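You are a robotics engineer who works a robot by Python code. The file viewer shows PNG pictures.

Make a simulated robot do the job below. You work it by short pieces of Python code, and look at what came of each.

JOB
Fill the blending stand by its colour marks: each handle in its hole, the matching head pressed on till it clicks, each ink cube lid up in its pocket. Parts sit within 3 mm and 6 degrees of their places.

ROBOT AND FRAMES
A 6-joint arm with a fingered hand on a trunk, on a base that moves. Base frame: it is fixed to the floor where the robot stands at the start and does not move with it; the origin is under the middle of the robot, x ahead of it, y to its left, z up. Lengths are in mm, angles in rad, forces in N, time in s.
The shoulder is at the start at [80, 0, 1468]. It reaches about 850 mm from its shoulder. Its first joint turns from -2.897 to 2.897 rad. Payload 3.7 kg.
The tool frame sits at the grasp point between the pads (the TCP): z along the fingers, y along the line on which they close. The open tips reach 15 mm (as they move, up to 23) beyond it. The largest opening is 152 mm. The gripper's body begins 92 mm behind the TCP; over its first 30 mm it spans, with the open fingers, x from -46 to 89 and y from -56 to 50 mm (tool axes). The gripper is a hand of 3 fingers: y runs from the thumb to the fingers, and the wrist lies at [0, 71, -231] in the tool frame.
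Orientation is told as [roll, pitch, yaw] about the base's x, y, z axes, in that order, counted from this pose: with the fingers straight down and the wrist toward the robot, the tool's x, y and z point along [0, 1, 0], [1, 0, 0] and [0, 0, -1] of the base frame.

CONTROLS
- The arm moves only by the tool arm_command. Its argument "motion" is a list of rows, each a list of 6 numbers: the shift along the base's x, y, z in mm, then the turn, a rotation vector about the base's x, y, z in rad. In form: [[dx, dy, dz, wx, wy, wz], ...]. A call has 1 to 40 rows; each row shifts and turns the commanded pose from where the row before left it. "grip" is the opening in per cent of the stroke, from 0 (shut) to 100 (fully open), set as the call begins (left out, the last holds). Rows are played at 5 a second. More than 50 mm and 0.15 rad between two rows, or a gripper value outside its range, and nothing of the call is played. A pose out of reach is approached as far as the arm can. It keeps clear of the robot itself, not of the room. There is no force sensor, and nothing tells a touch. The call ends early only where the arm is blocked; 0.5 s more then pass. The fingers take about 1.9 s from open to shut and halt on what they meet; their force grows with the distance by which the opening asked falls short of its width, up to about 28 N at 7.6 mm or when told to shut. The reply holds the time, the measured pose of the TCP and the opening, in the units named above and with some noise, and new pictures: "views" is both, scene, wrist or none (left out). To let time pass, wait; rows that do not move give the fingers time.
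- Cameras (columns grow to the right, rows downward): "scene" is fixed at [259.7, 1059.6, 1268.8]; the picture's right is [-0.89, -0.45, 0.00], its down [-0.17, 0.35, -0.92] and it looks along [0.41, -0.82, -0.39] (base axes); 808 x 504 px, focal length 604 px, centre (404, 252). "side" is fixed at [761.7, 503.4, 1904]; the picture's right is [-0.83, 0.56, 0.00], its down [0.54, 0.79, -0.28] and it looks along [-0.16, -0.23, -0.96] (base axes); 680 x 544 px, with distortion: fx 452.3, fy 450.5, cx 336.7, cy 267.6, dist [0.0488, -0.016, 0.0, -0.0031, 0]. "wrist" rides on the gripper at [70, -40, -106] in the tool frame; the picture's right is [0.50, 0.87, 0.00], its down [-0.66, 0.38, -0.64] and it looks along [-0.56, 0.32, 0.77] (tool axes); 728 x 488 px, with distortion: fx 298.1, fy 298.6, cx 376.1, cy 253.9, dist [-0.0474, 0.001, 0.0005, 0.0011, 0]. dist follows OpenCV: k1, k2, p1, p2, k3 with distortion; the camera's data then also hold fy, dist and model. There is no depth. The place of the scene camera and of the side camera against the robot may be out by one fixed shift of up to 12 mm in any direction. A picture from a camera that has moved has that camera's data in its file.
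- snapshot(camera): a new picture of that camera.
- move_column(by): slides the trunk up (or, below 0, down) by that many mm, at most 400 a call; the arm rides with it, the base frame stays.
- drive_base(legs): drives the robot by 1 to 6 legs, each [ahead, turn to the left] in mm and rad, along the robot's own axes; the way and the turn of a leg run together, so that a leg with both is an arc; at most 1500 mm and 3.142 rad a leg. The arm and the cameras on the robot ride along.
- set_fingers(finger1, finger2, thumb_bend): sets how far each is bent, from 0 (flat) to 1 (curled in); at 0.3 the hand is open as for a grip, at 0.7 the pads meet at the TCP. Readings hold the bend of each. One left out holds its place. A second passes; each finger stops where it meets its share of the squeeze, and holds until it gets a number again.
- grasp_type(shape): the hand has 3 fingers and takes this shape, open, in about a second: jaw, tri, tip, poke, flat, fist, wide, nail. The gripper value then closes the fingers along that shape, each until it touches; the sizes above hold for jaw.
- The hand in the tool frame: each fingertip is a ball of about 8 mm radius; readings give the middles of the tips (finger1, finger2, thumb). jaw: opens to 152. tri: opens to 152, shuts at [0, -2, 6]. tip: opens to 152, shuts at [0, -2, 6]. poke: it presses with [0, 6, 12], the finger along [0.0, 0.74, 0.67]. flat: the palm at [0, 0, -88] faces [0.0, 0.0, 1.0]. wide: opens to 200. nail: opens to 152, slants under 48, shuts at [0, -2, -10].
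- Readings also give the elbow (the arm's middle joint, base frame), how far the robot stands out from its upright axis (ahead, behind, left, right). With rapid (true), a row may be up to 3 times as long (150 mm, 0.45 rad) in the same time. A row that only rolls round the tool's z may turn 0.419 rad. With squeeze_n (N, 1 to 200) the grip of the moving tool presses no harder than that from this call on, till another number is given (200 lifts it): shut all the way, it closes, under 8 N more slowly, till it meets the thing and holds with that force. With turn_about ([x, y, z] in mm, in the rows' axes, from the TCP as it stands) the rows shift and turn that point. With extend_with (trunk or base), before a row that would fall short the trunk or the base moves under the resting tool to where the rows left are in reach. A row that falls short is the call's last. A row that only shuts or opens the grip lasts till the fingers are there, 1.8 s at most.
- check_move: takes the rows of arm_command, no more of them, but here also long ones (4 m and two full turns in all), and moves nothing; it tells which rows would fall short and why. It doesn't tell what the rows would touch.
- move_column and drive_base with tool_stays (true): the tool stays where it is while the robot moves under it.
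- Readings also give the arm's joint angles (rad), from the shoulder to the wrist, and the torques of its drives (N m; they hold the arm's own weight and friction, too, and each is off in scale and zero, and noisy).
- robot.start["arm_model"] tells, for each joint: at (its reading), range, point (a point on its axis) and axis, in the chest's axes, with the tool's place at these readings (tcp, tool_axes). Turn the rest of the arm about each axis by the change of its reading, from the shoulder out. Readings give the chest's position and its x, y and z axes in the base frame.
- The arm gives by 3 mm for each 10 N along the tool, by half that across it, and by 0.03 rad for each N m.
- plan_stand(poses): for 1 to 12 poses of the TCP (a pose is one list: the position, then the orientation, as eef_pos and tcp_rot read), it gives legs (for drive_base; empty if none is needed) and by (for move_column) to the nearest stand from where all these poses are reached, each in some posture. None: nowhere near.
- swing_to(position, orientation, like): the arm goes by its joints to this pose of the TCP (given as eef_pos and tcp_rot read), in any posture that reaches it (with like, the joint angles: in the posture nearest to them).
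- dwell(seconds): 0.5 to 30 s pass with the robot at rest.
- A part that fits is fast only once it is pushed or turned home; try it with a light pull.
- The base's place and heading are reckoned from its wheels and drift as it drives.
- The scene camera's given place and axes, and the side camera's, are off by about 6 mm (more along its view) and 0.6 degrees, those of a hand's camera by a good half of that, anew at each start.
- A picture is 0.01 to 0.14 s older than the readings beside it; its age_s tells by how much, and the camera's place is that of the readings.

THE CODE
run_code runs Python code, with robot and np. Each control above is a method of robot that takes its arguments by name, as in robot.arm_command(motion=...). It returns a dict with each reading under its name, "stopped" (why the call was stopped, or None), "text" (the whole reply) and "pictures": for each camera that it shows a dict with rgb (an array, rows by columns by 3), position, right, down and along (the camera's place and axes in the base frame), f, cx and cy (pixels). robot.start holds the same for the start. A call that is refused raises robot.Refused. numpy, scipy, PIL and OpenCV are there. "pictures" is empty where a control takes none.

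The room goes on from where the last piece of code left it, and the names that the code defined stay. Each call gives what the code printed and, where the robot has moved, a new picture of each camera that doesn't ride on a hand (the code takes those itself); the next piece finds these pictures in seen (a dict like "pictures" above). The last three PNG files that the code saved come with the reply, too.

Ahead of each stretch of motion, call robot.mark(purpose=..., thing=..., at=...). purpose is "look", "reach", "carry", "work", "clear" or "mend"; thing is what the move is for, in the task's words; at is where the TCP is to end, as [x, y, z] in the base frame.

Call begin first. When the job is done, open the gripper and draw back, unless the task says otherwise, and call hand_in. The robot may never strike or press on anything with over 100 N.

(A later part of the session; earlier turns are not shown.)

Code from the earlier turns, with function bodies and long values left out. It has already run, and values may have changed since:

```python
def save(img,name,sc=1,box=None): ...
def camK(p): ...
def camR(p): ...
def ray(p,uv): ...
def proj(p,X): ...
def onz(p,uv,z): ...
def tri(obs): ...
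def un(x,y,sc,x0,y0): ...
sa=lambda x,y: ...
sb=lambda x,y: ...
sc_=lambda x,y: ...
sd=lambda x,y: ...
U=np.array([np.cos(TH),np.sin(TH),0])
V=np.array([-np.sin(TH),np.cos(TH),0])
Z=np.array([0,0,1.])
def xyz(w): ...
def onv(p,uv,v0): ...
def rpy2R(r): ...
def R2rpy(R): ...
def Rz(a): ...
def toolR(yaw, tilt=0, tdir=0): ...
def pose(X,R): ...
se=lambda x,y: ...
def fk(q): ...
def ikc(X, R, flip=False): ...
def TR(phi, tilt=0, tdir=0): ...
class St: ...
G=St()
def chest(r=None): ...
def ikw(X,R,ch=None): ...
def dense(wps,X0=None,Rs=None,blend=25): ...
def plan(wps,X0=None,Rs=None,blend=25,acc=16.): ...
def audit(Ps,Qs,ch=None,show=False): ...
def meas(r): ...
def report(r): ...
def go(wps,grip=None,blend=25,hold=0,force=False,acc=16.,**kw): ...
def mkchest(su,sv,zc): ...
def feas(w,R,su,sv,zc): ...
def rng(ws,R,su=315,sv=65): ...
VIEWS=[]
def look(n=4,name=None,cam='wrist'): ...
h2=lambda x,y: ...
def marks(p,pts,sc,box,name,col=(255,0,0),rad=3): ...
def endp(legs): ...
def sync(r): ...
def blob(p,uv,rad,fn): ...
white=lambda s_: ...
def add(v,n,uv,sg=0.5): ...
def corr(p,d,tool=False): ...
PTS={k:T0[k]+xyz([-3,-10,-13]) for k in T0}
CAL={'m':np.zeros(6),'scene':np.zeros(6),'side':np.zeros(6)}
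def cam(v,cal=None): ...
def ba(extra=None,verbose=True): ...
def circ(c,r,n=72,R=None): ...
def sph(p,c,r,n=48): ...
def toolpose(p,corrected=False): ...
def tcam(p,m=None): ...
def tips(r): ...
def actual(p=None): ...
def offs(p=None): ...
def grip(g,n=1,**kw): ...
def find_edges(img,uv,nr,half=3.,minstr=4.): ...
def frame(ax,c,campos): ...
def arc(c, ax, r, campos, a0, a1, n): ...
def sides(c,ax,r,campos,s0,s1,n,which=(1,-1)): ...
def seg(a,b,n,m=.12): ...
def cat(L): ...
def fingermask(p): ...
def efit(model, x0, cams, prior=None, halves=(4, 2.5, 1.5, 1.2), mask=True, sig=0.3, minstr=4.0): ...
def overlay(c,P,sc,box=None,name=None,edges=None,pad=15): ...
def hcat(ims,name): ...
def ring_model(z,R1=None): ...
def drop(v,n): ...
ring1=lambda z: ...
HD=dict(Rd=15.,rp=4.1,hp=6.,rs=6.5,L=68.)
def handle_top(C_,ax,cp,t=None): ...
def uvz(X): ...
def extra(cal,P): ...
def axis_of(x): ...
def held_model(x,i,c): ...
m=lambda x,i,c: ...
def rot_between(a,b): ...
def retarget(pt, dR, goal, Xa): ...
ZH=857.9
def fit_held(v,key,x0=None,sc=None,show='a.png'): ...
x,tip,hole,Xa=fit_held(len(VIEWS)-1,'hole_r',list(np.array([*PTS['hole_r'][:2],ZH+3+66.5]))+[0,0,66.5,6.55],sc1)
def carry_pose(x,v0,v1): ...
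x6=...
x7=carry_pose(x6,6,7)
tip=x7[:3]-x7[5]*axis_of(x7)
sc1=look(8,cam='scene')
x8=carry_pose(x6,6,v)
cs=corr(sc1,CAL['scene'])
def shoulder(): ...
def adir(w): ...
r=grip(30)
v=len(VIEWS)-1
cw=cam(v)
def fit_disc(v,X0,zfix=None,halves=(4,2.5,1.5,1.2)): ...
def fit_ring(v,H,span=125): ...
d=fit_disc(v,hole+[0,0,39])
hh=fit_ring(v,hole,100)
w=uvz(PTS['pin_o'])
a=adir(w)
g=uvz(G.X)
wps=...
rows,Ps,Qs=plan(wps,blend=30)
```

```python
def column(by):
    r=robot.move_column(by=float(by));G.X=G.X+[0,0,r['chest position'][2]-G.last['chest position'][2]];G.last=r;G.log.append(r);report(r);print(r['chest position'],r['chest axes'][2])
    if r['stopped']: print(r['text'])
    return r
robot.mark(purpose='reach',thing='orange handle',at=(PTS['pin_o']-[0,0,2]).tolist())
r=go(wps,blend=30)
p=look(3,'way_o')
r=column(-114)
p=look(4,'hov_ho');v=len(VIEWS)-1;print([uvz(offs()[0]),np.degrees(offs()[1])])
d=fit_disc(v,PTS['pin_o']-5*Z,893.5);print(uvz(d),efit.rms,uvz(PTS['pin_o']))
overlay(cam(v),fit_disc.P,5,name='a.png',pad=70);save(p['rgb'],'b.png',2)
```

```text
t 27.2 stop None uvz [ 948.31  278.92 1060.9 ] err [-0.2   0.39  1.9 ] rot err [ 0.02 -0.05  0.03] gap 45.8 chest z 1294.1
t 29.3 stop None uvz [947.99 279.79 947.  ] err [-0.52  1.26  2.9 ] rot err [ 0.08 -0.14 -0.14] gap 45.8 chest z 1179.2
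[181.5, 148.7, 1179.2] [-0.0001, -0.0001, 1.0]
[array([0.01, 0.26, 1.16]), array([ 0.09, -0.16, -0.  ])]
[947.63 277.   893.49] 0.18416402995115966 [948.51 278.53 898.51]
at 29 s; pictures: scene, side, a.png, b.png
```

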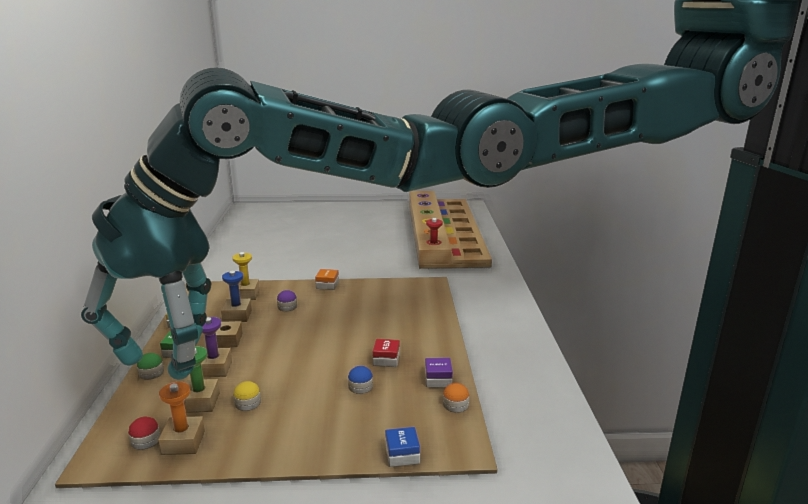

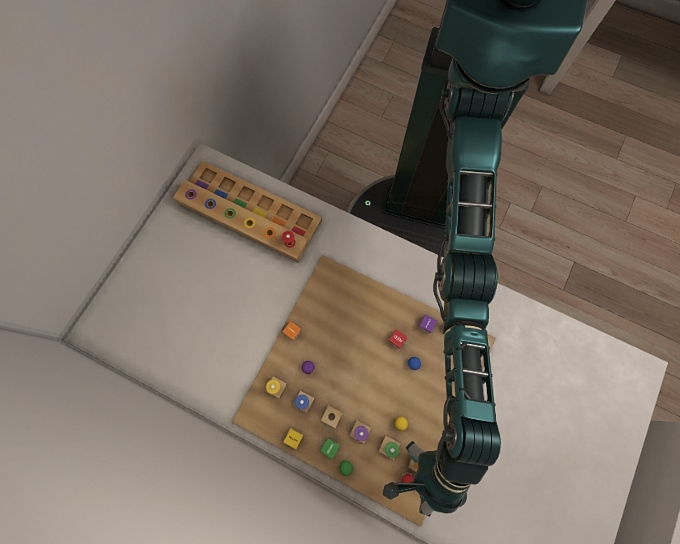

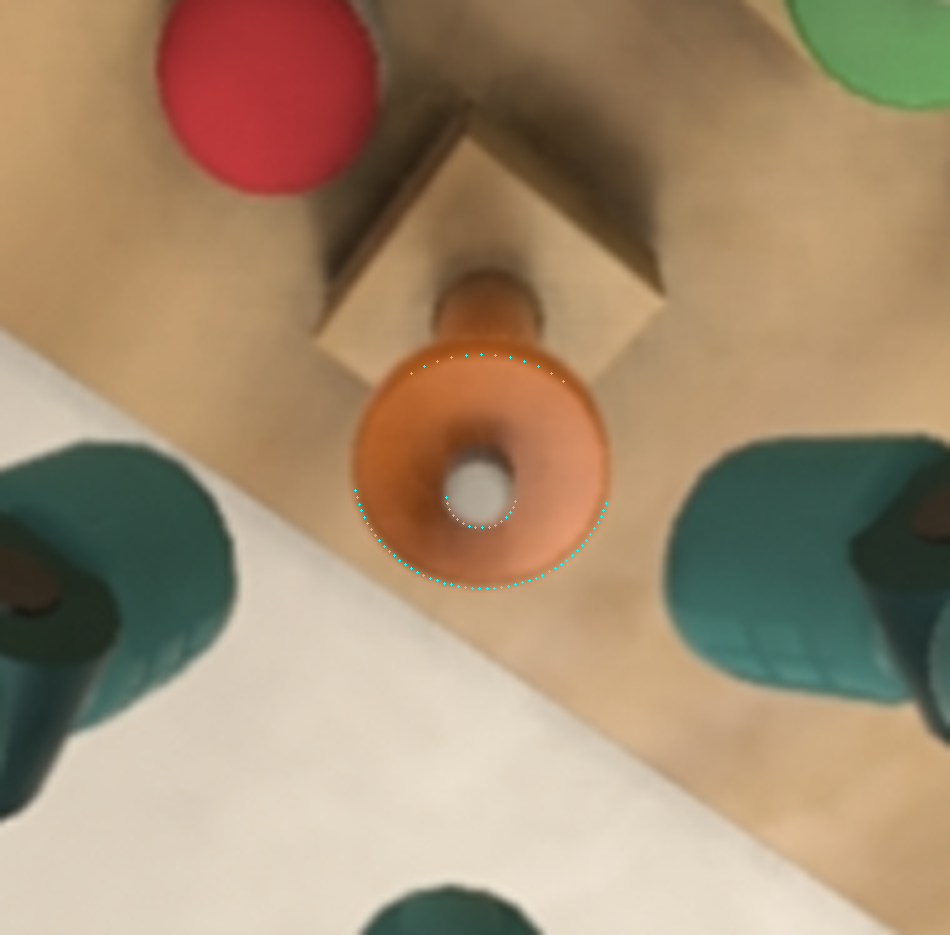

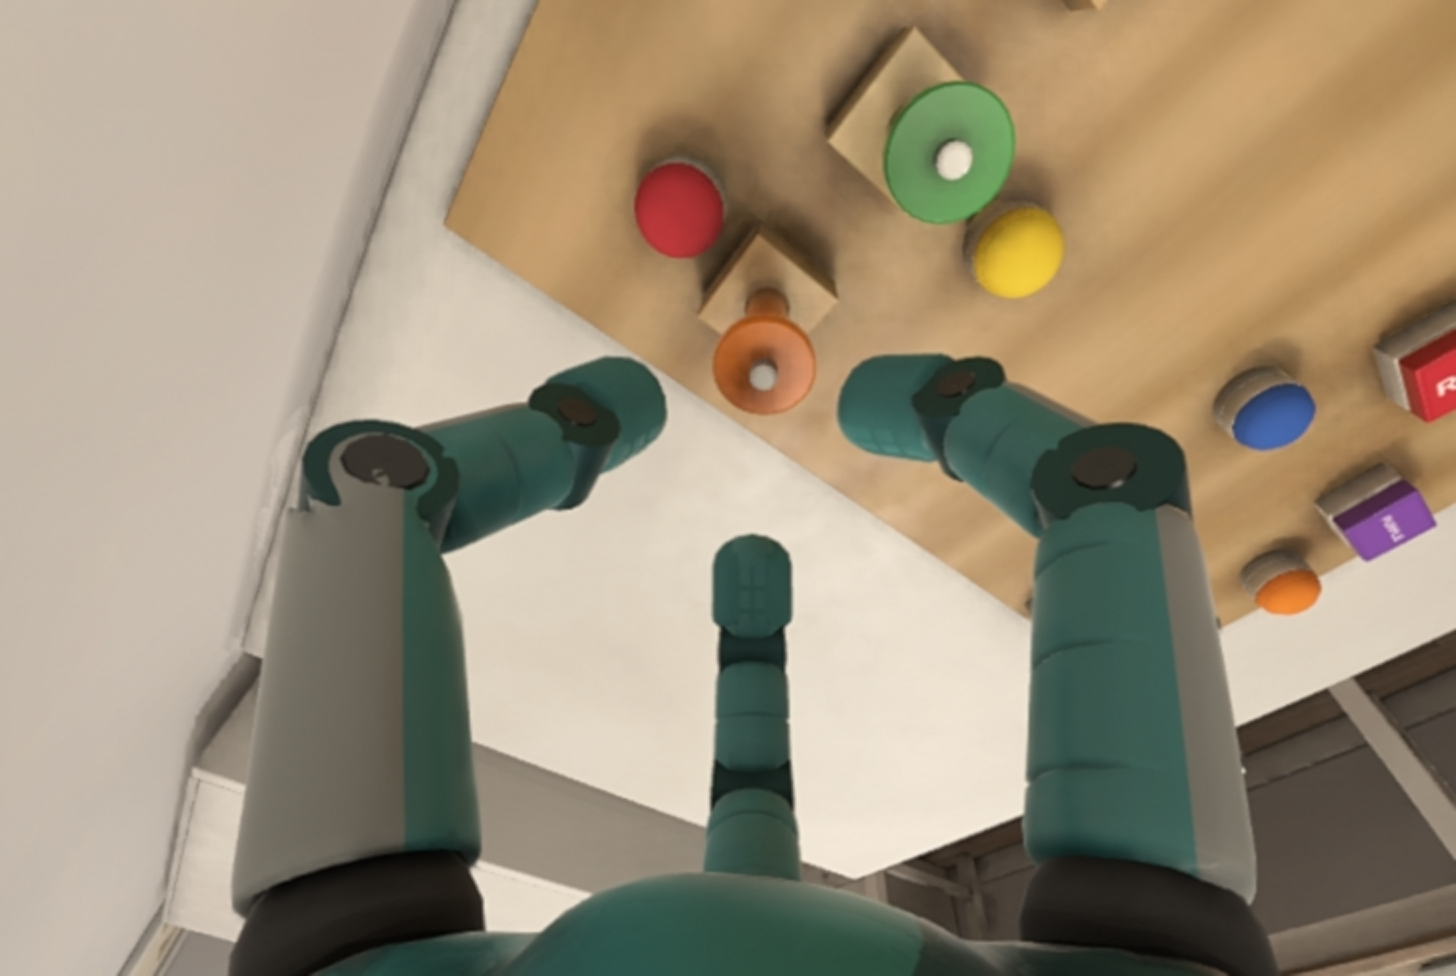

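```python
X6,R6=actual(VIEWS[6]);OFFH=R6.T@(x6[:3]-X6);print('held disc in tool',OFFH)
OFFH=np.array([OFFH[0]*.8,OFFH[1]*.8,3.0])
def to_grasp(obj,off,speed=25,**kw):
    Xa,Ra=actual();return go([(G.X+(obj-Ra@off-Xa),None,speed)],hold=1,**kw)
r=to_grasp(d,OFFH)
p=look(4,'at_ho');v=len(VIEWS)-1;d=fit_disc(v,d,None);Xa,Ra=actual();print(uvz(d),efit.rms,'in tool',Ra.T@(d-Xa))
im1=overlay(cam(v),fit_disc.P,6,box=(300,150,450,300))
if np.linalg.norm(Ra.T@(d-Xa)-OFFH)<2.2:
    r=grip(0,squeeze_n=14)
    p=look(4,'grip_ho');hcat([im1,overlay(cam(len(VIEWS)-1),fit_disc.P,6,box=(300,150,450,300))],'a.png')
else: save(im1,'a.png')
```

```text
held disc in tool [-1.17  1.8   2.24]
t 30.4 stop None uvz [948.27 278.03 897.3 ] err [-0.79  2.07  1.93] rot err [-0.11 -0.07  0.02] gap 45.8 chest z 1179.2
[947.27 277.11 893.71] 0.3024159164285507 in tool [-1.09  1.27  2.78]
t 31.7 stop None uvz [948.28 278.25 897.2 ] err [-0.78  2.29  1.83] rot err [-0.11 -0.07  0.02] gap 26.3 chest z 1179.2
[[18.9, 10.6, 5.7], [-17.5, 10.5, 4.9], [-0.1, -19.2, 6.7]] [0.63, 0.64, 0.64]
at 32 s; pictures: scene, side, a.png
```

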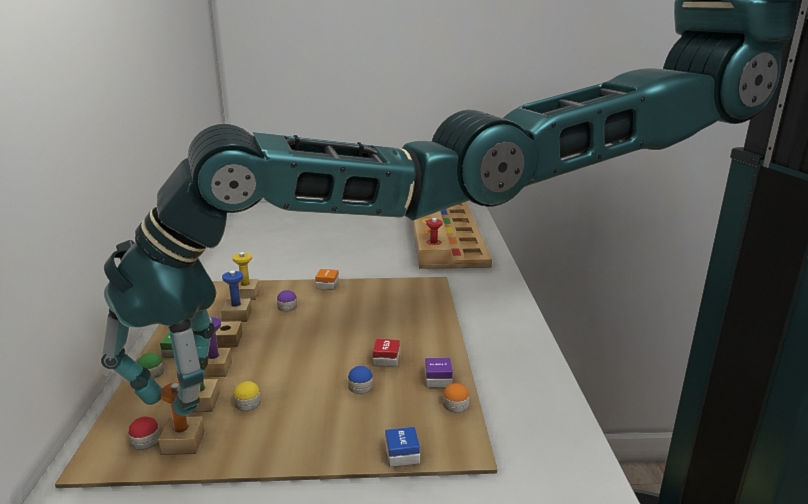

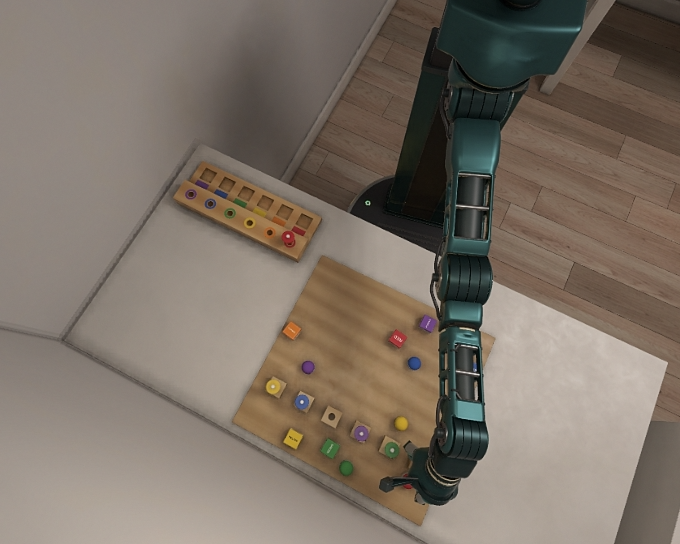

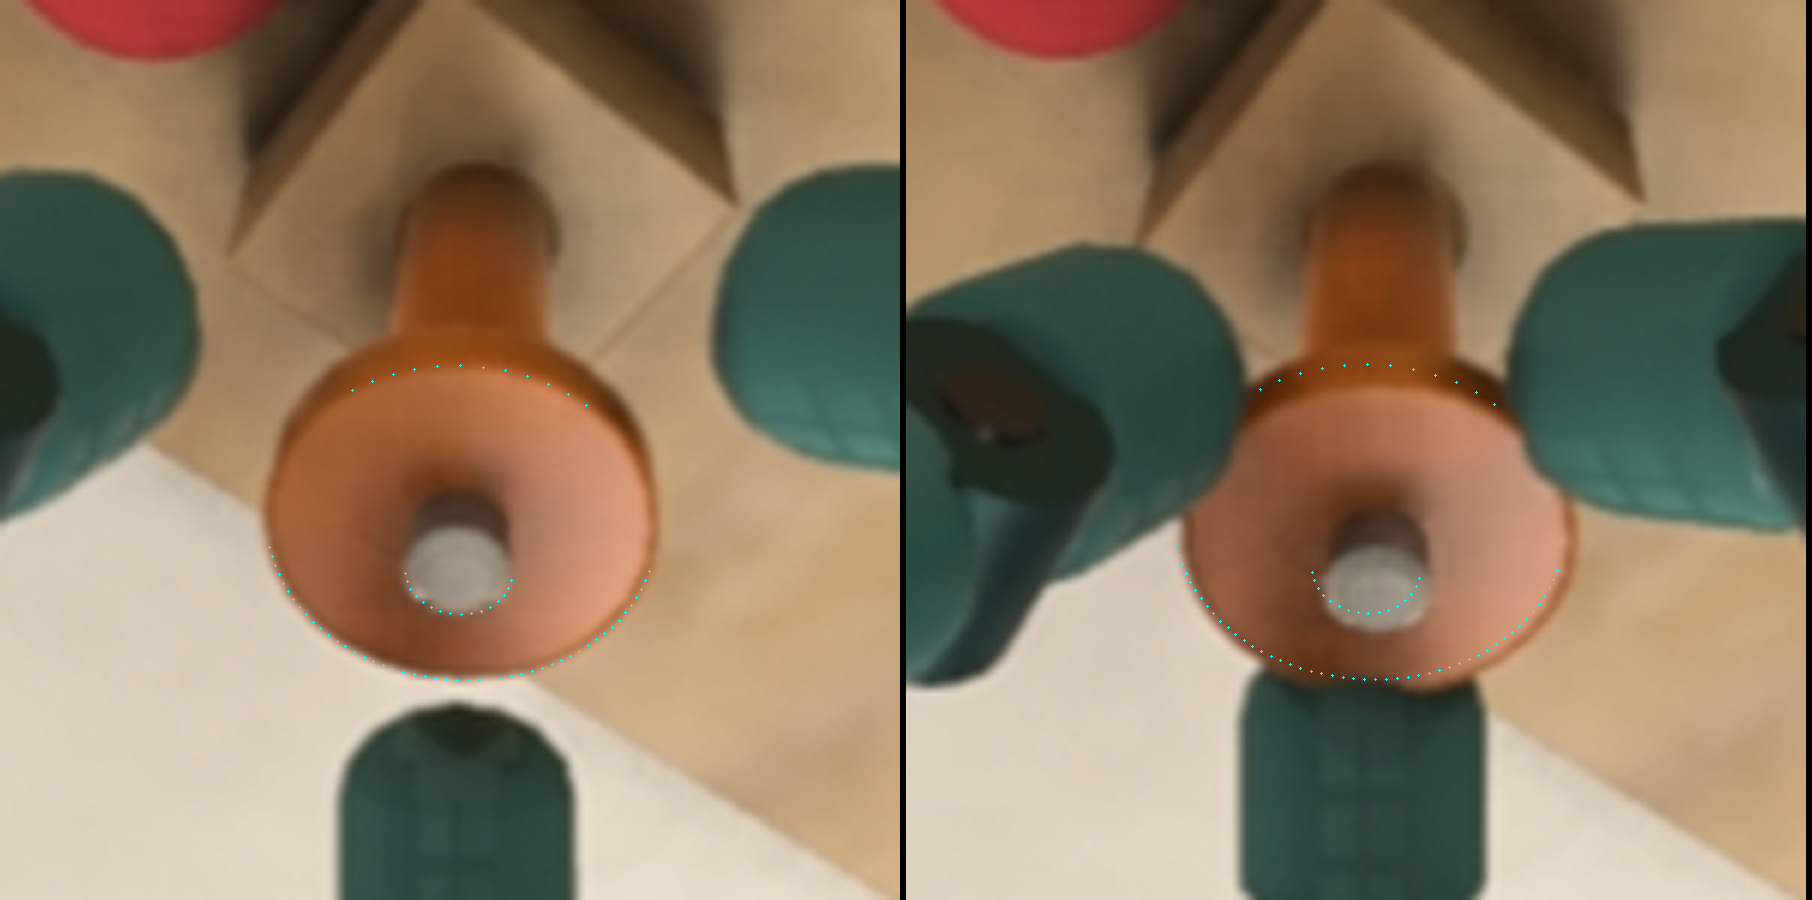

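```python
h=uvz(PTS['hole_o'])
robot.mark(purpose='carry',thing='orange handle',at=xyz([h[0],h[1],900]).tolist())
r=column(114)
wps=[(xyz([850,60,995]),TR(160)),(xyz([715,-235,960]),TR(115)),(xyz([h[0]+14,h[1],942]),TR(105))]
r=go(wps,blend=40,hold=1)
p=look(6,'hov_hole_o');sc1=look(12,cam='scene');v=len(VIEWS)-1
Xa,Ra=actual()
def fit_held(v,key,x0=None,sc=None,show='a.png'):
    cw=cam(v);Xa,Ra=actual(VIEWS[v])
    if x0 is None: x0=list(Xa+Ra@np.array([-1.2,2.3,2.3]))+[0,0,HD['L'],6.55]
    pr=lambda x:np.array([(x[5]-HD['L'])/.05,(x[6]-6.55)/.1,((x[:3]-Xa)@Ra[:,2]-2.3)/.5])
    # coarse search over the tilt first
    best=None
    for a in(-4,0,4):
        for b in(-4,0,4):
            xx=np.array(x0,float);xx[3]+=a;xx[4]+=b
            xx=efit(held_model,xx,[cw],halves=(3,2,1.3),prior=pr,minstr=3)
            e,nr,ok=efit.M[0];dd=np.abs(((proj(cw,held_model(xx,0,cw)[0])-e)*nr).sum(1));sc_=(ok&(dd<.45)).sum()
            if best is None or sc_>best[0]: best=(sc_,xx,efit.rms)
    x=best[1];hole=fit_ring(v,PTS[key],110)
    tip=x[:3]-x[5]*axis_of(x);print('disc',uvz(x),'tilt%',x[3:5],'inl',best[0],'rms',round(best[2],2),round(efit.rms,2),'tip',uvz(tip),'hole',uvz(hole),'tip-hole',uvz(tip-hole),'tool',Ra.T@(x[:3]-Xa))
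    if show:
        ims=[overlay(cw,np.vstack([held_model(x,0,cw)[0],fit_ring.P]),7)]
        if sc is not None:
            cs=corr(sc,CAL['scene']);ims.append(overlay(cs,np.vstack([held_model(x,1,cs)[0],circ(hole,14,30),circ(x[:3],15,30)]),14,pad=6))
        hcat(ims,show)
    return x,tip,hole,Xa
x,tip,hole,Xa=fit_held(v,'hole_o',None,sc1)
```

```text
t 33.6 stop None uvz [ 950.8  276.4 1009.8] err [1.74 0.45 0.13] rot err [ 0.02 -0.05 -0.09] gap 26.5 chest z 1293.5
[181.7, 148.5, 1293.5] [0.0001, 0.0001, 1.0]
t 37.5 stop None uvz [ 644.78 -258.06  943.  ] err [0.82 1.55 1.  ] rot err [-0.16  0.   -0.  ] gap 26.7 chest z 1293.4
disc [ 644.92 -255.97  940.71] tilt% [ 0.98 -0.9 ] inl 95 rms 0.33 0.12 tip [ 644.27 -255.37  874.22] hole [ 631.29 -260.11  857.9 ] tip-hole [12.97  4.74 16.32] tool [-1.54  2.24  1.87]
at 38 s; pictures: scene, side, a.png
```

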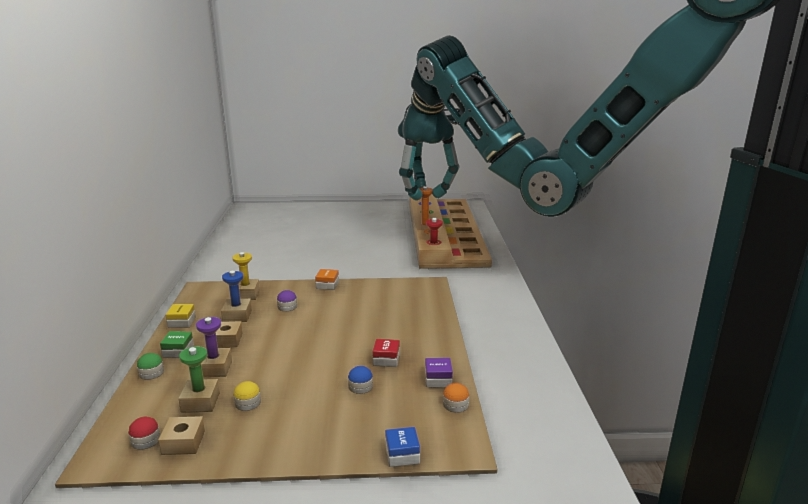

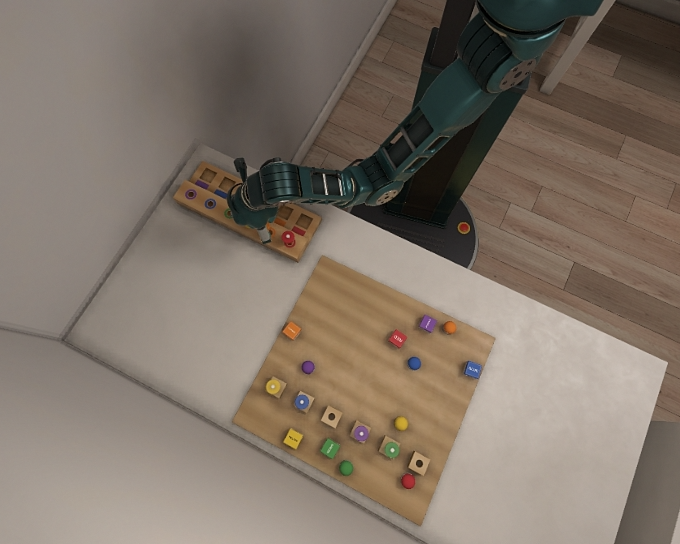

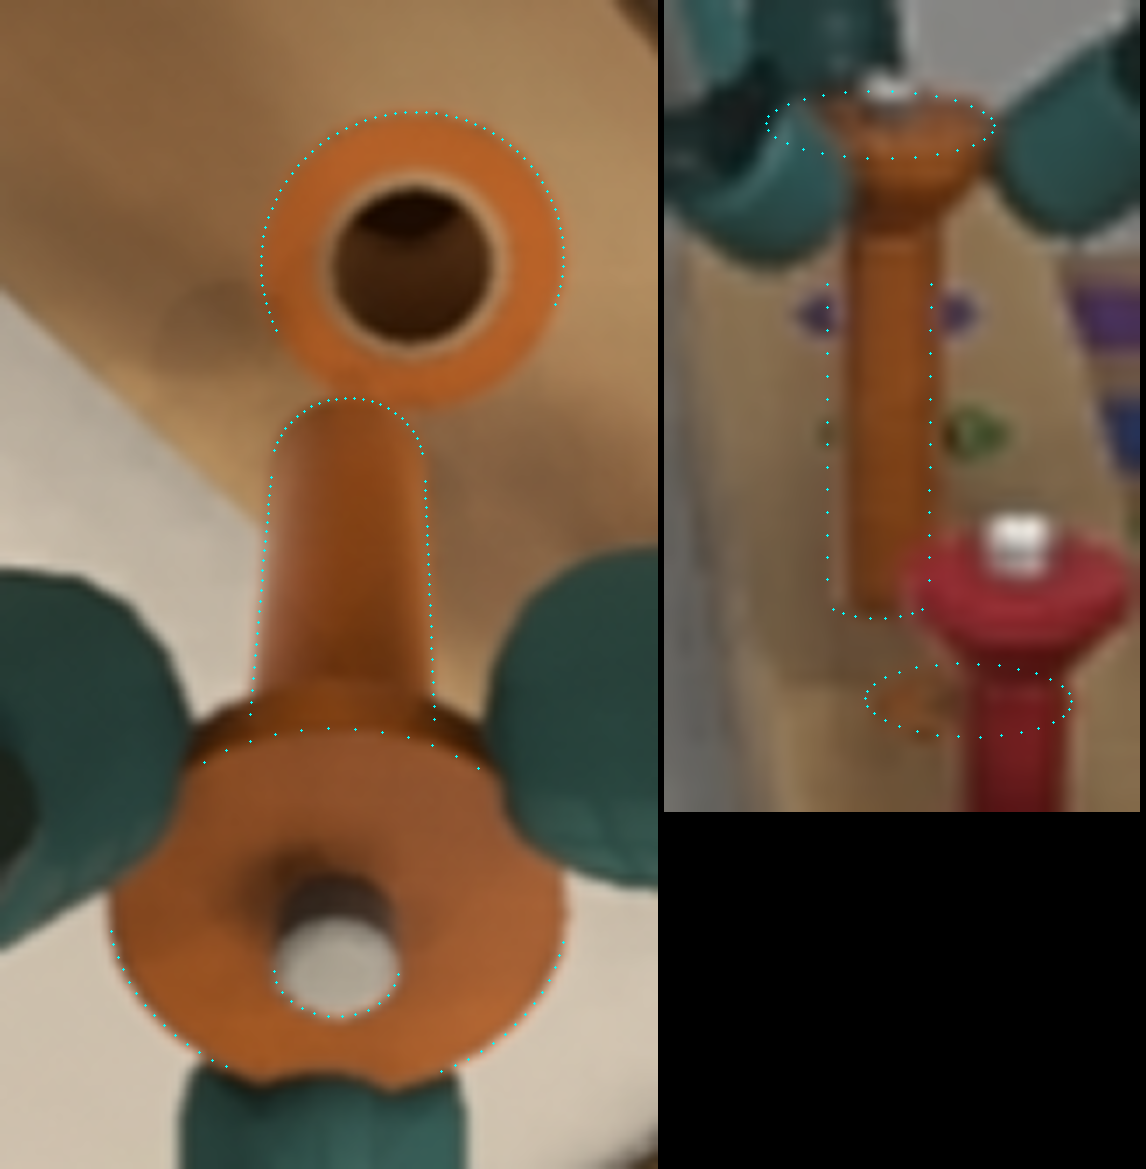

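```python
def insert(x,tip,hole,Xa,v,key):
    dR=rot_between(axis_of(x),Z);Xn,Rn=retarget(tip,dR,hole+[0,0,3.5],Xa)
    go([(Xn,Rn,14)],hold=1)
    look(4,'near_'+key);v1=len(VIEWS)-1;x1=carry_pose(x,v,v1);t1=x1[:3]-x1[5]*axis_of(x1);h1=fit_ring(v1,hole,110);d=h1-t1;print('left',uvz(d),x1[3:5],efit.rms)
    im=overlay(cam(v1),np.vstack([held_model(x1,0,cam(v1))[0],fit_ring.P]),6)
    if np.hypot(d[0],d[1])>2 or d[2]>-1.5: save(im,'a.png');print('NOT INSERTED');return None
    r=go([(G.X+[d[0]*.8,d[1]*.8,-1.5],None,6),(G.X+[d[0]*.8,d[1]*.8,d[2]-26.8],None,10)],blend=0,hold=1)
    look(4,'in_'+key);v2=len(VIEWS)-1;x2=carry_pose(x,v,v2);h2_=fit_ring(v2,hole,90);print('disc',uvz(x2),'ring',uvz(h2_))
    c=cam(v2);P=held_model(x2,0,c)[0][:54];m=lambda y,i,c:(held_model(x2,0,c)[0][:54]+y[0]*c['right']+y[1]*c['down'],held_model(x2,0,c)[1][:54])
    y=efit(m,[0,0],[c]);print('shift in hand',y)
    hcat([im,overlay(c,np.vstack([P,fit_ring.P]),6)],'a.png');return np.linalg.norm(y)
sh=insert(x,tip,hole,Xa,v,'hole_o')
```

```text
t 38.5 stop None uvz [ 630.67 -262.72  929.4 ] err [0.35 1.02 0.2 ] rot err [-0.2   0.14  0.06] gap 26.7 chest z 1293.4
left [ 0.12  0.8  -3.12] [ 0.08 -0.35] 0.11550424632054922
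t 39.7 stop None uvz [ 629.22 -262.04  899.2 ] err [-1.19  1.07 -0.08] rot err [-0.2   0.14  0.06] gap 26.7 chest z 1293.4
disc [ 631.9  -259.74  897.04] ring [ 631.81 -259.58  857.9 ]
shift in hand [0.01 0.02]
at 40 s; pictures: scene, side, a.png
```

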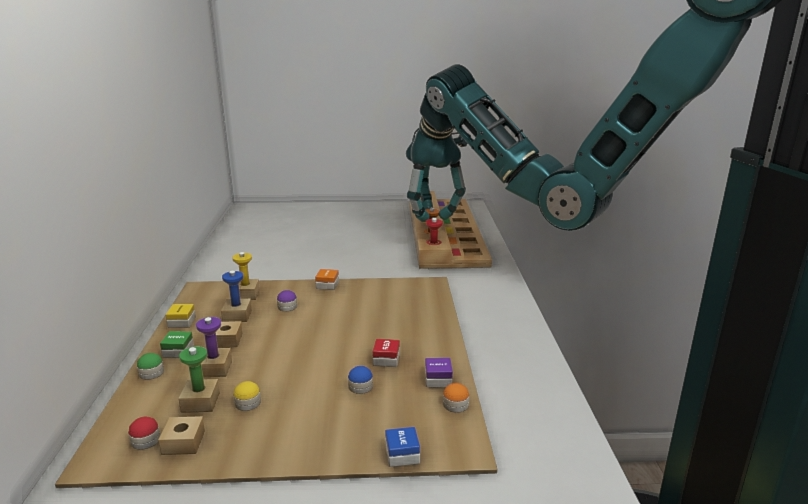

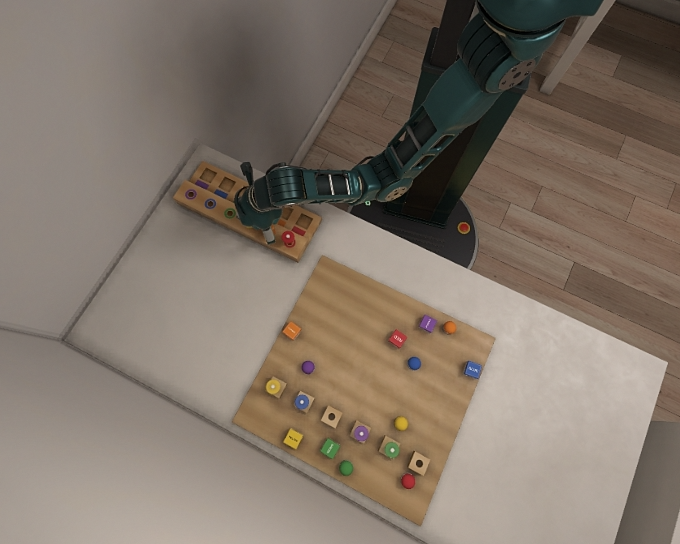

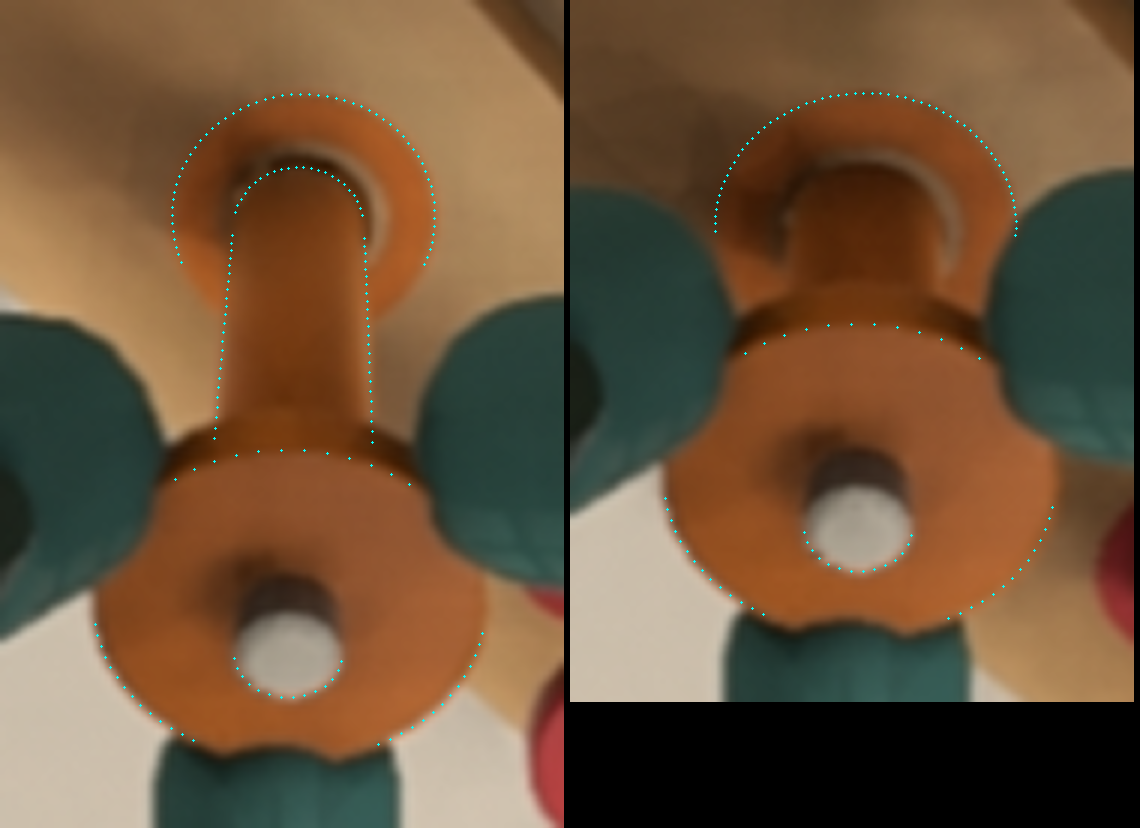

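```python
def release(thing,g=30):
    robot.mark(purpose='clear',thing=thing,at=(G.X+[0,0,35]).tolist());return grip(g)
def check_disc(key):
    look(3,'rel_'+key);v=len(VIEWS)-1;d=fit_disc(v,np.array([*PTS[key][:2],897.5])+xyz([1,0,0]));hh=fit_ring(v,PTS[key],95);print('standing',uvz(d),'ring',uvz(hh))
release('orange handle');check_disc('hole_o')
w=uvz(PTS['pin_y']);a=adir(w);g=uvz(G.X)
robot.mark(purpose='reach',thing='yellow handle',at=(PTS['pin_y']-[0,0,2]).tolist())
wps=[(xyz([g[0],g[1],g[2]+40]),None,30),(xyz([780,-190,975]),TR(130)),(xyz([w[0],w[1],943+53]),TR(a+165))]
r=go(wps,blend=30)
r=column(-53)
def pick_handle(k):
    look(4,'hov_h'+k);v=len(VIEWS)-1;d=fit_disc(v,PTS['pin_'+k]-5*Z,893.5);print(uvz(d),efit.rms,uvz(PTS['pin_'+k]))
    im0=overlay(cam(v),fit_disc.P,5,box=(320,120,440,270))
    if np.linalg.norm((d-PTS['pin_'+k])[:2])>3.5: save(im0,'a.png');print('far off');return False
    to_grasp(d,OFFH)
    look(4,'at_h'+k);v=len(VIEWS)-1;d=fit_disc(v,d,None);Xa,Ra=actual();print(uvz(d),efit.rms,'in tool',Ra.T@(d-Xa))
    im1=overlay(cam(v),fit_disc.P,5,box=(310,150,440,300))
    if np.linalg.norm(Ra.T@(d-Xa)-OFFH)<2.2:
        r=grip(0,squeeze_n=14)
        look(4,'grip_h'+k);hcat([im0,im1,overlay(cam(len(VIEWS)-1),fit_disc.P,5,box=(310,150,440,300))],'a.png');return 24<r['finger_gap']<31
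    hcat([im0,im1],'a.png');return False
ok=pick_handle('y');print(ok)
```

```text
t 40.9 stop None uvz [ 629.13 -262.21  899.5 ] err [-1.29  0.89  0.22] rot err [-0.2   0.14  0.06] gap 45.9 chest z 1293.4
[[26.9, 16.2, 6.3], [-26.6, 15.2, 6.3], [-0.3, -29.6, 5.8]] [0.58, 0.59, 0.58]
standing [ 631.77 -259.45  897.64] ring [ 631.9  -259.58  857.9 ]
t 43.8 stop None uvz [946.65 -71.07 997.5 ] err [0.36 0.95 1.5 ] rot err [-0.01  0.11 -0.02] gap 46.5 chest z 1293.4
t 45.0 stop None uvz [945.3  -71.23 944.3 ] err [-0.99  0.78 -2.3 ] rot err [ 0.    0.   -0.08] gap 46.5 chest z 1244.0
[181.5, 149.3, 1244.0] [-0.0002, -0.0001, 1.0]
[946.01 -72.31 893.49] 0.1861665917528047 [946.29 -72.01 898.51]
t 46.3 stop None uvz [947.42 -70.92 896.3 ] err [ 0.2   2.99 -3.16] rot err [-0.    0.11 -0.08] gap 46.5 chest z 1243.9
[946.54 -72.35 893.39] 0.2038665079568231 in tool [-0.31  0.74  1.64]
t 47.6 stop None uvz [947.52 -70.74 896.8 ] err [ 0.29  3.16 -2.66] rot err [ 0.    0.   -0.08] gap 28.0 chest z 1243.9
[[17.3, 10.7, 6.7], [-18.7, 11.1, 5.6], [0.3, -20.6, 5.0]] [0.64, 0.63, 0.63]
True
at 48 s; pictures: scene, side, a.png
```

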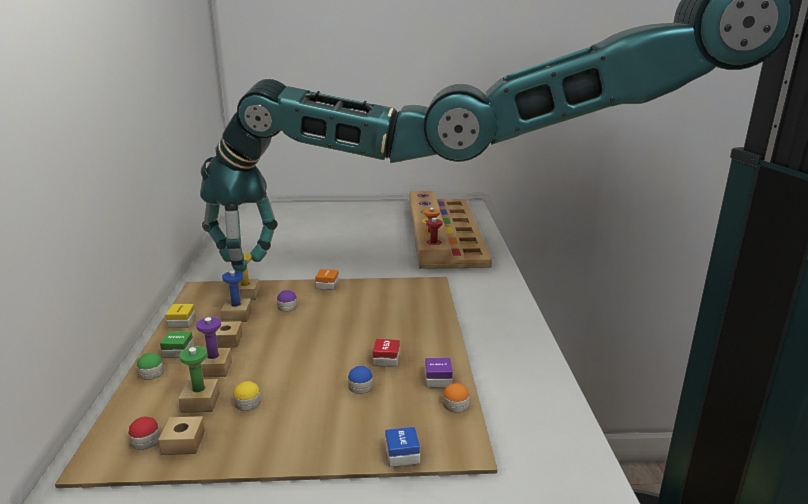

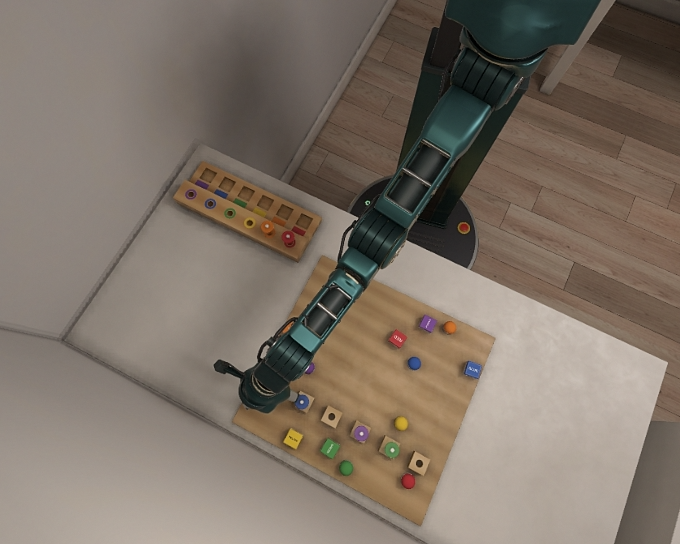

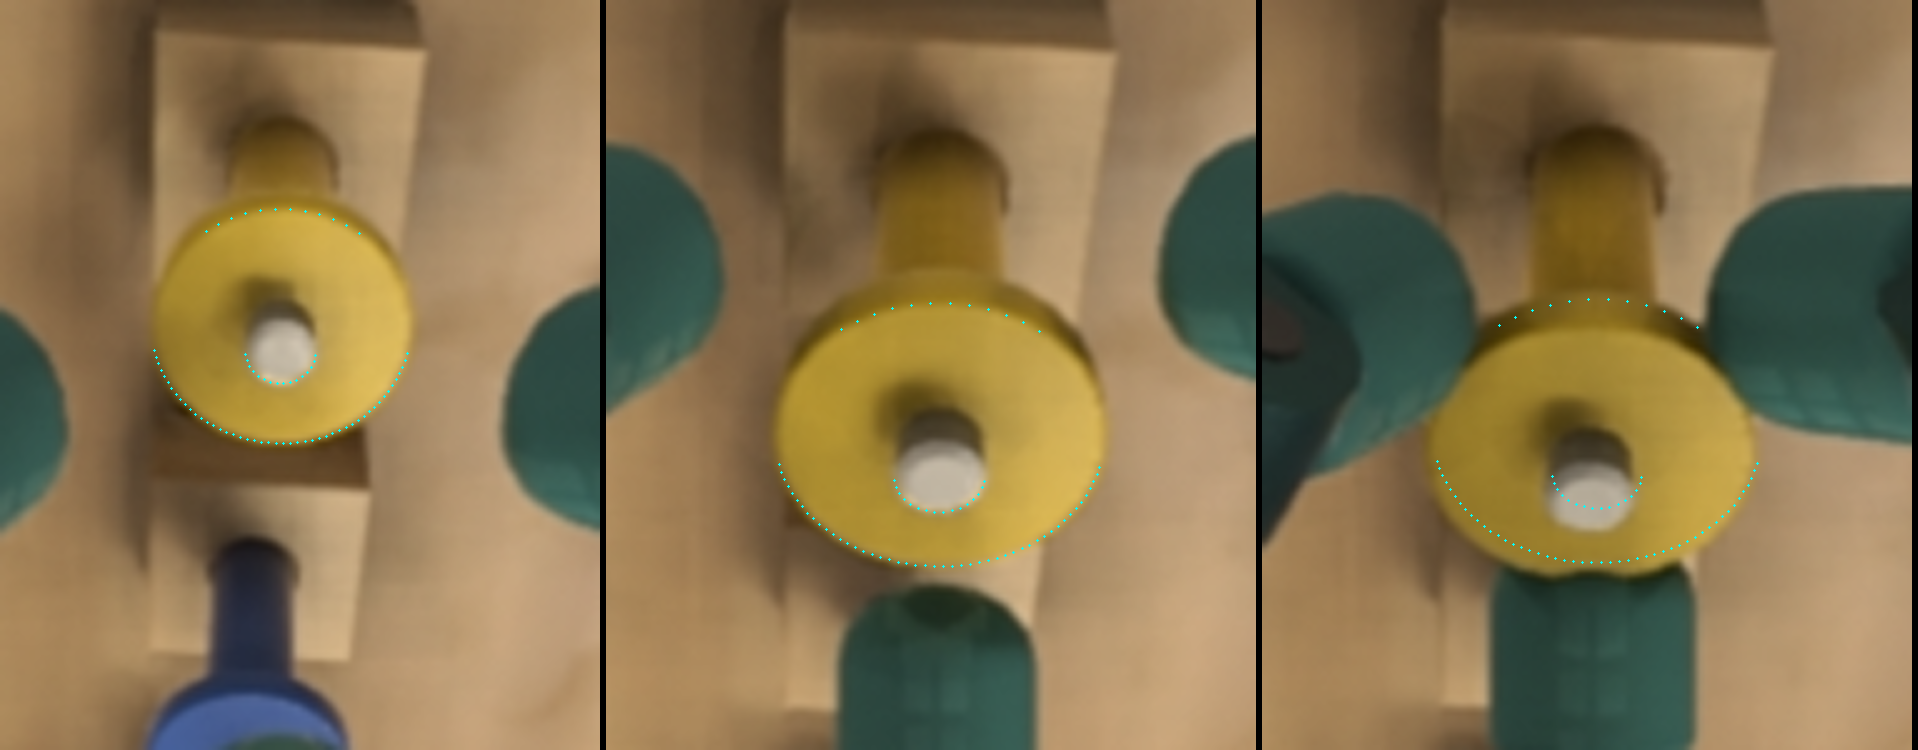

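```python
G.X=G.X-[0,0,3.]
def column(by):
    r=robot.move_column(by=float(by));G.X=G.X+[0,0,by];G.last=r;G.log.append(r);report(r)
    if r['stopped']: print(r['text'])
    return r
def carry_handle(k,name,phi,mids):
    h=uvz(PTS['hole_'+k]);g=uvz(G.X)
    robot.mark(purpose='carry',thing=name+' handle',at=xyz([h[0],h[1],900]).tolist())
    wps=[(xyz([g[0],g[1],g[2]+40]),None,22)]+[(xyz(w),TR(ph)) for w,ph in mids]+[(xyz([h[0]+14,h[1]-2,941]),TR(phi))]
    go(wps,blend=20,hold=1)
    look(6,'hov_hole_'+k);v=len(VIEWS)-1
    return fit_held(v,'hole_'+k,None,look(8,cam='scene'))+(v,)
x,tip,hole,Xa,v=carry_handle('y','yellow',100,[([905,-105,958],146),([715,-295,952],108)])
```

```text
t 50.9 stop None uvz [ 642.11 -317.12  940.3 ] err [-1.14  0.48 -0.7 ] rot err [0.05 0.12 0.01] gap 27.6 chest z 1243.9
disc [ 644.26 -316.24  939.55] tilt% [1.84 0.62] inl 100 rms 0.29 0.14 tip [ 643.04 -316.65  873.07] hole [ 630.64 -316.58  857.9 ] tip-hole [12.4  -0.07 15.17] tool [-2.16  0.94  0.9 ]
at 51 s; pictures: scene, side, a.png
```

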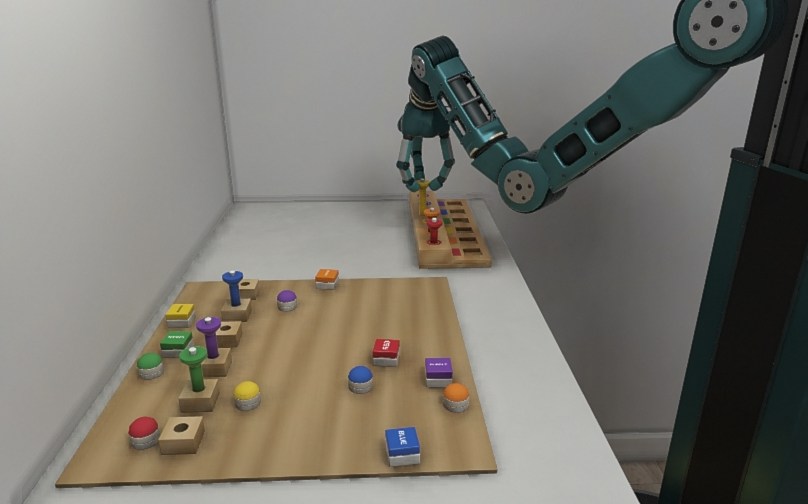

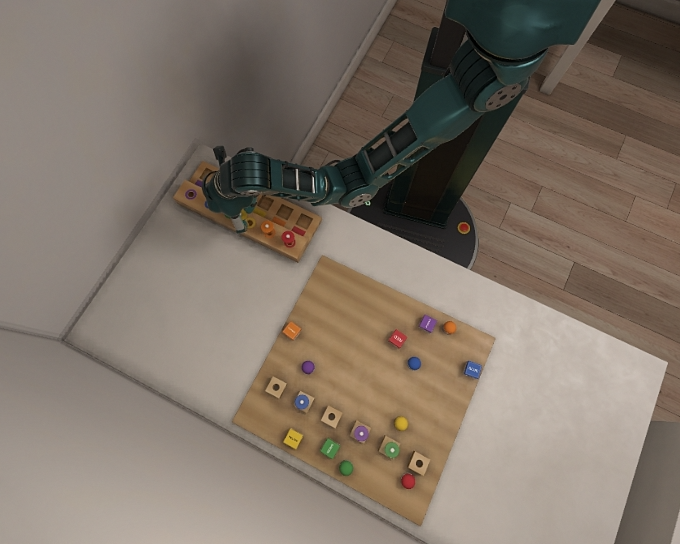

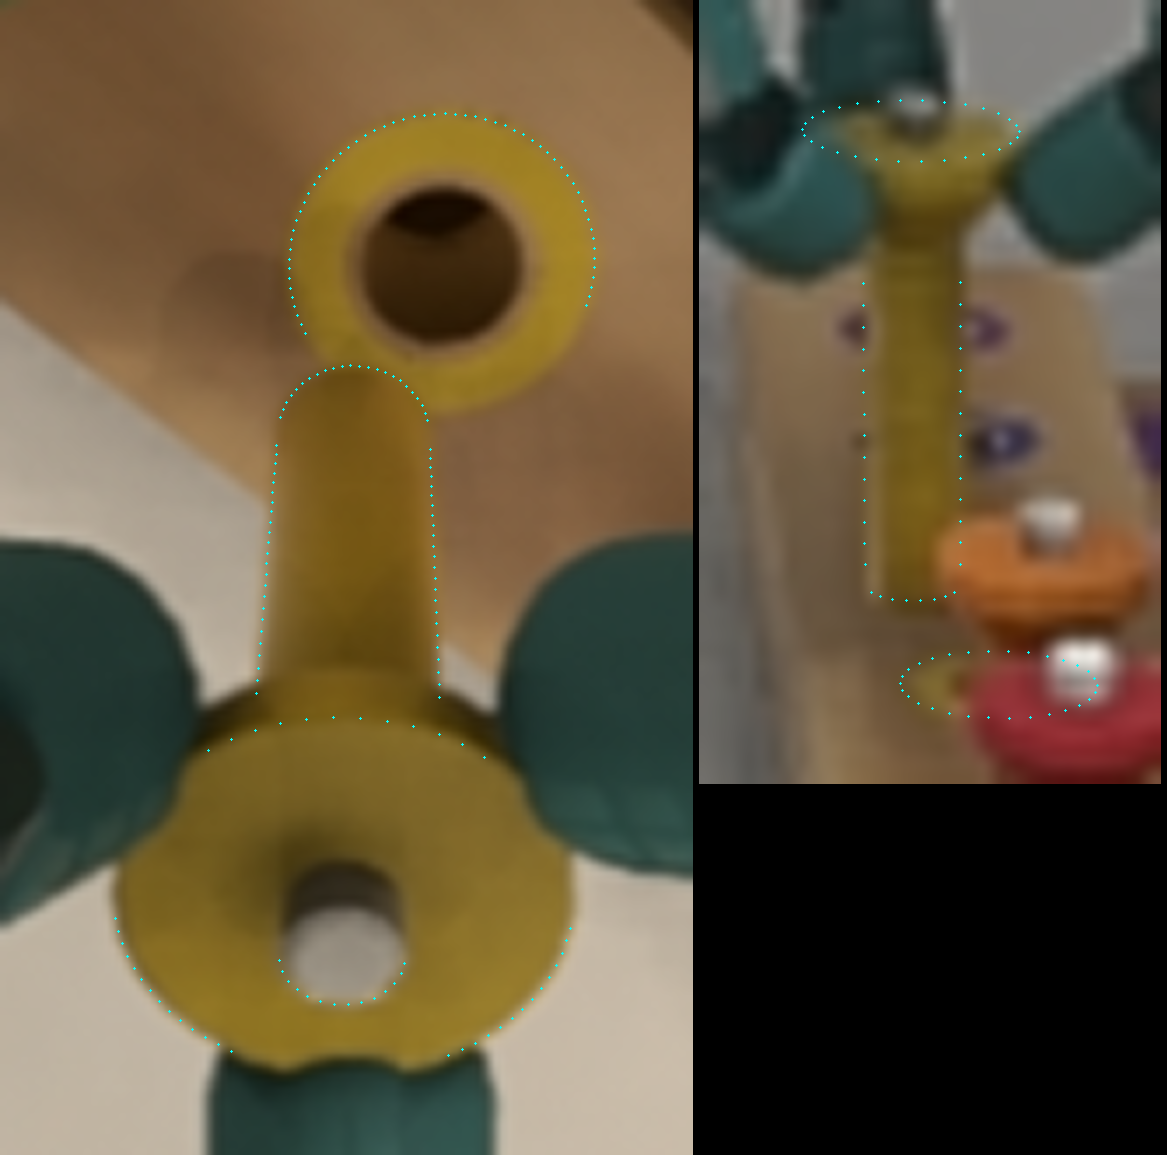

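```python
sh=insert(x,tip,hole,Xa,v,'hole_y')
```

```text
t 52.2 stop None uvz [ 629.07 -317.35  928.7 ] err [-0.53  0.6  -0.6 ] rot err [0.01 0.17 0.01] gap 27.8 chest z 1243.9
left [-1.51 -0.93 -1.12] [ 0.3  -0.07] 0.117830826564759
NOT INSERTED
at 52 s; pictures: scene, side, a.png
```

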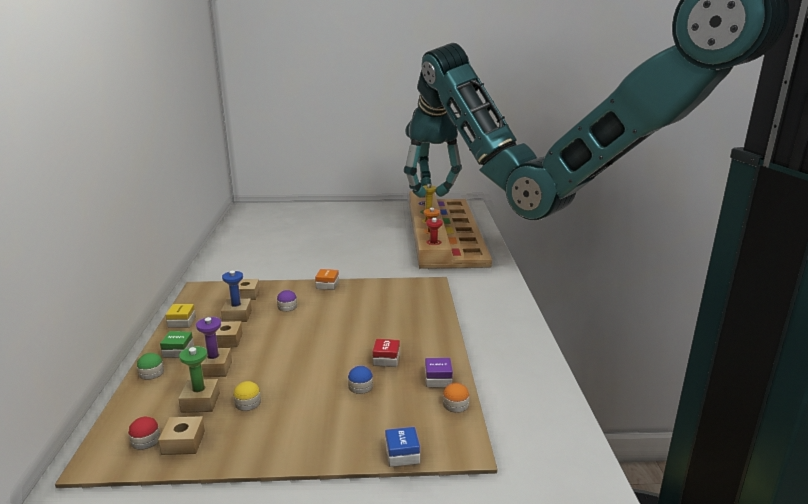

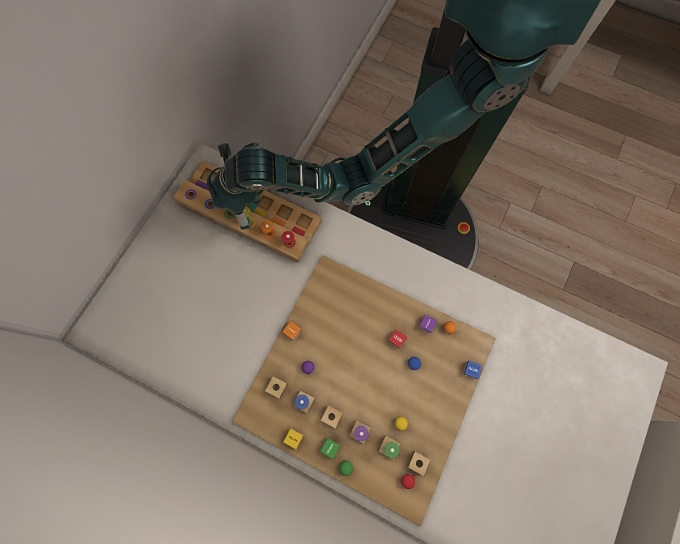

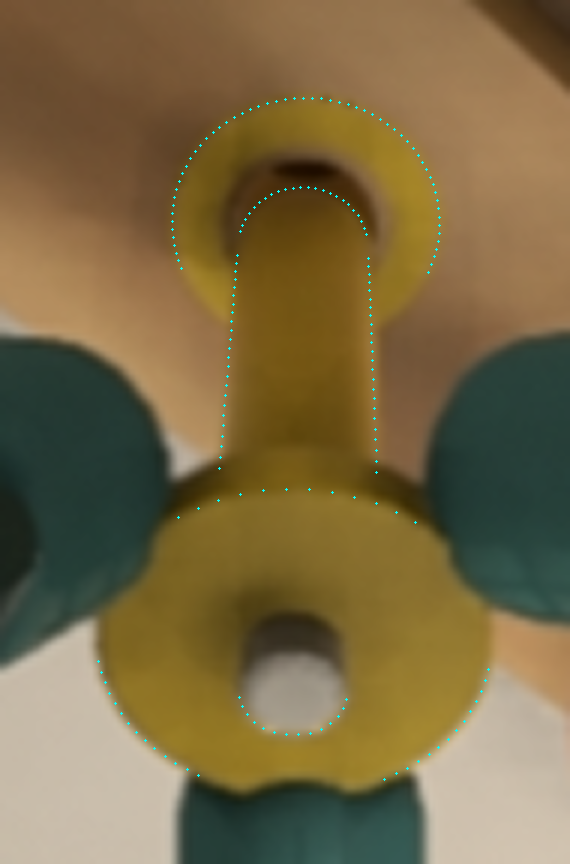

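```python
c=cam(6)
for nm,px,z in [('pk',(955,89),837),('pk',(1003,182),837),('pk',(913,247),837),('pk',(861,164),837),('mk',(846,176),837),('mk',(898,259),837),('mk',(864,286),837),('mk',(807,207),837),('back',(330,0),857.9),('back',(715,400),857.9),('front',(885,352),857.9),('lowfront',(1062,203),837)]:
    print(nm,uvz(onz(c,h2(*px),z))-uvz(PTS['hole_r']))
print([(i,p['name']) for i,p in enumerate(VIEWS)])
save(VIEWS[-1]['rgb'],'a.png',2)
```

```text
pk [-87.77 -14.51 -20.88]
pk [-87.48  18.21 -20.88]
pk [-54.1   17.57 -20.88]
pk [-54.55 -15.28 -20.88]
mk [-48.88 -15.43 -20.88]
mk [-47.96  17.78 -20.88]
mk [-33.57  18.2  -20.88]
mk [-33.62 -15.92 -20.88]
back [  26.72 -140.65    0.02]
back [29.63 10.43  0.02]
front [-28.31  34.02   0.02]
lowfront [-100.1    36.45  -20.88]
[(0, 'first'), (1, 'drive'), (2, 'col'), (3, 'hov_hr'), (4, 'at_hr'), (5, 'grip_hr'), (6, 'hov_hole_r'), (7, 'near_hole_r'), (8, 'in_hole_r'), (9, 'rel_r'), (10, 'way_o'), (11, 'hov_ho'), (12, 'at_ho'), (13, 'grip_ho'), (14, 'hov_hole_o'), (15, 'near_hole_o'), (16, 'in_hole_o'), (17, 'rel_hole_o'), (18, 'hov_hy'), (19, 'at_hy'), (20, 'grip_hy'), (21, 'hov_hole_y'), (22, 'near_hole_y')]
at 52 s; pictures: a.png
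```

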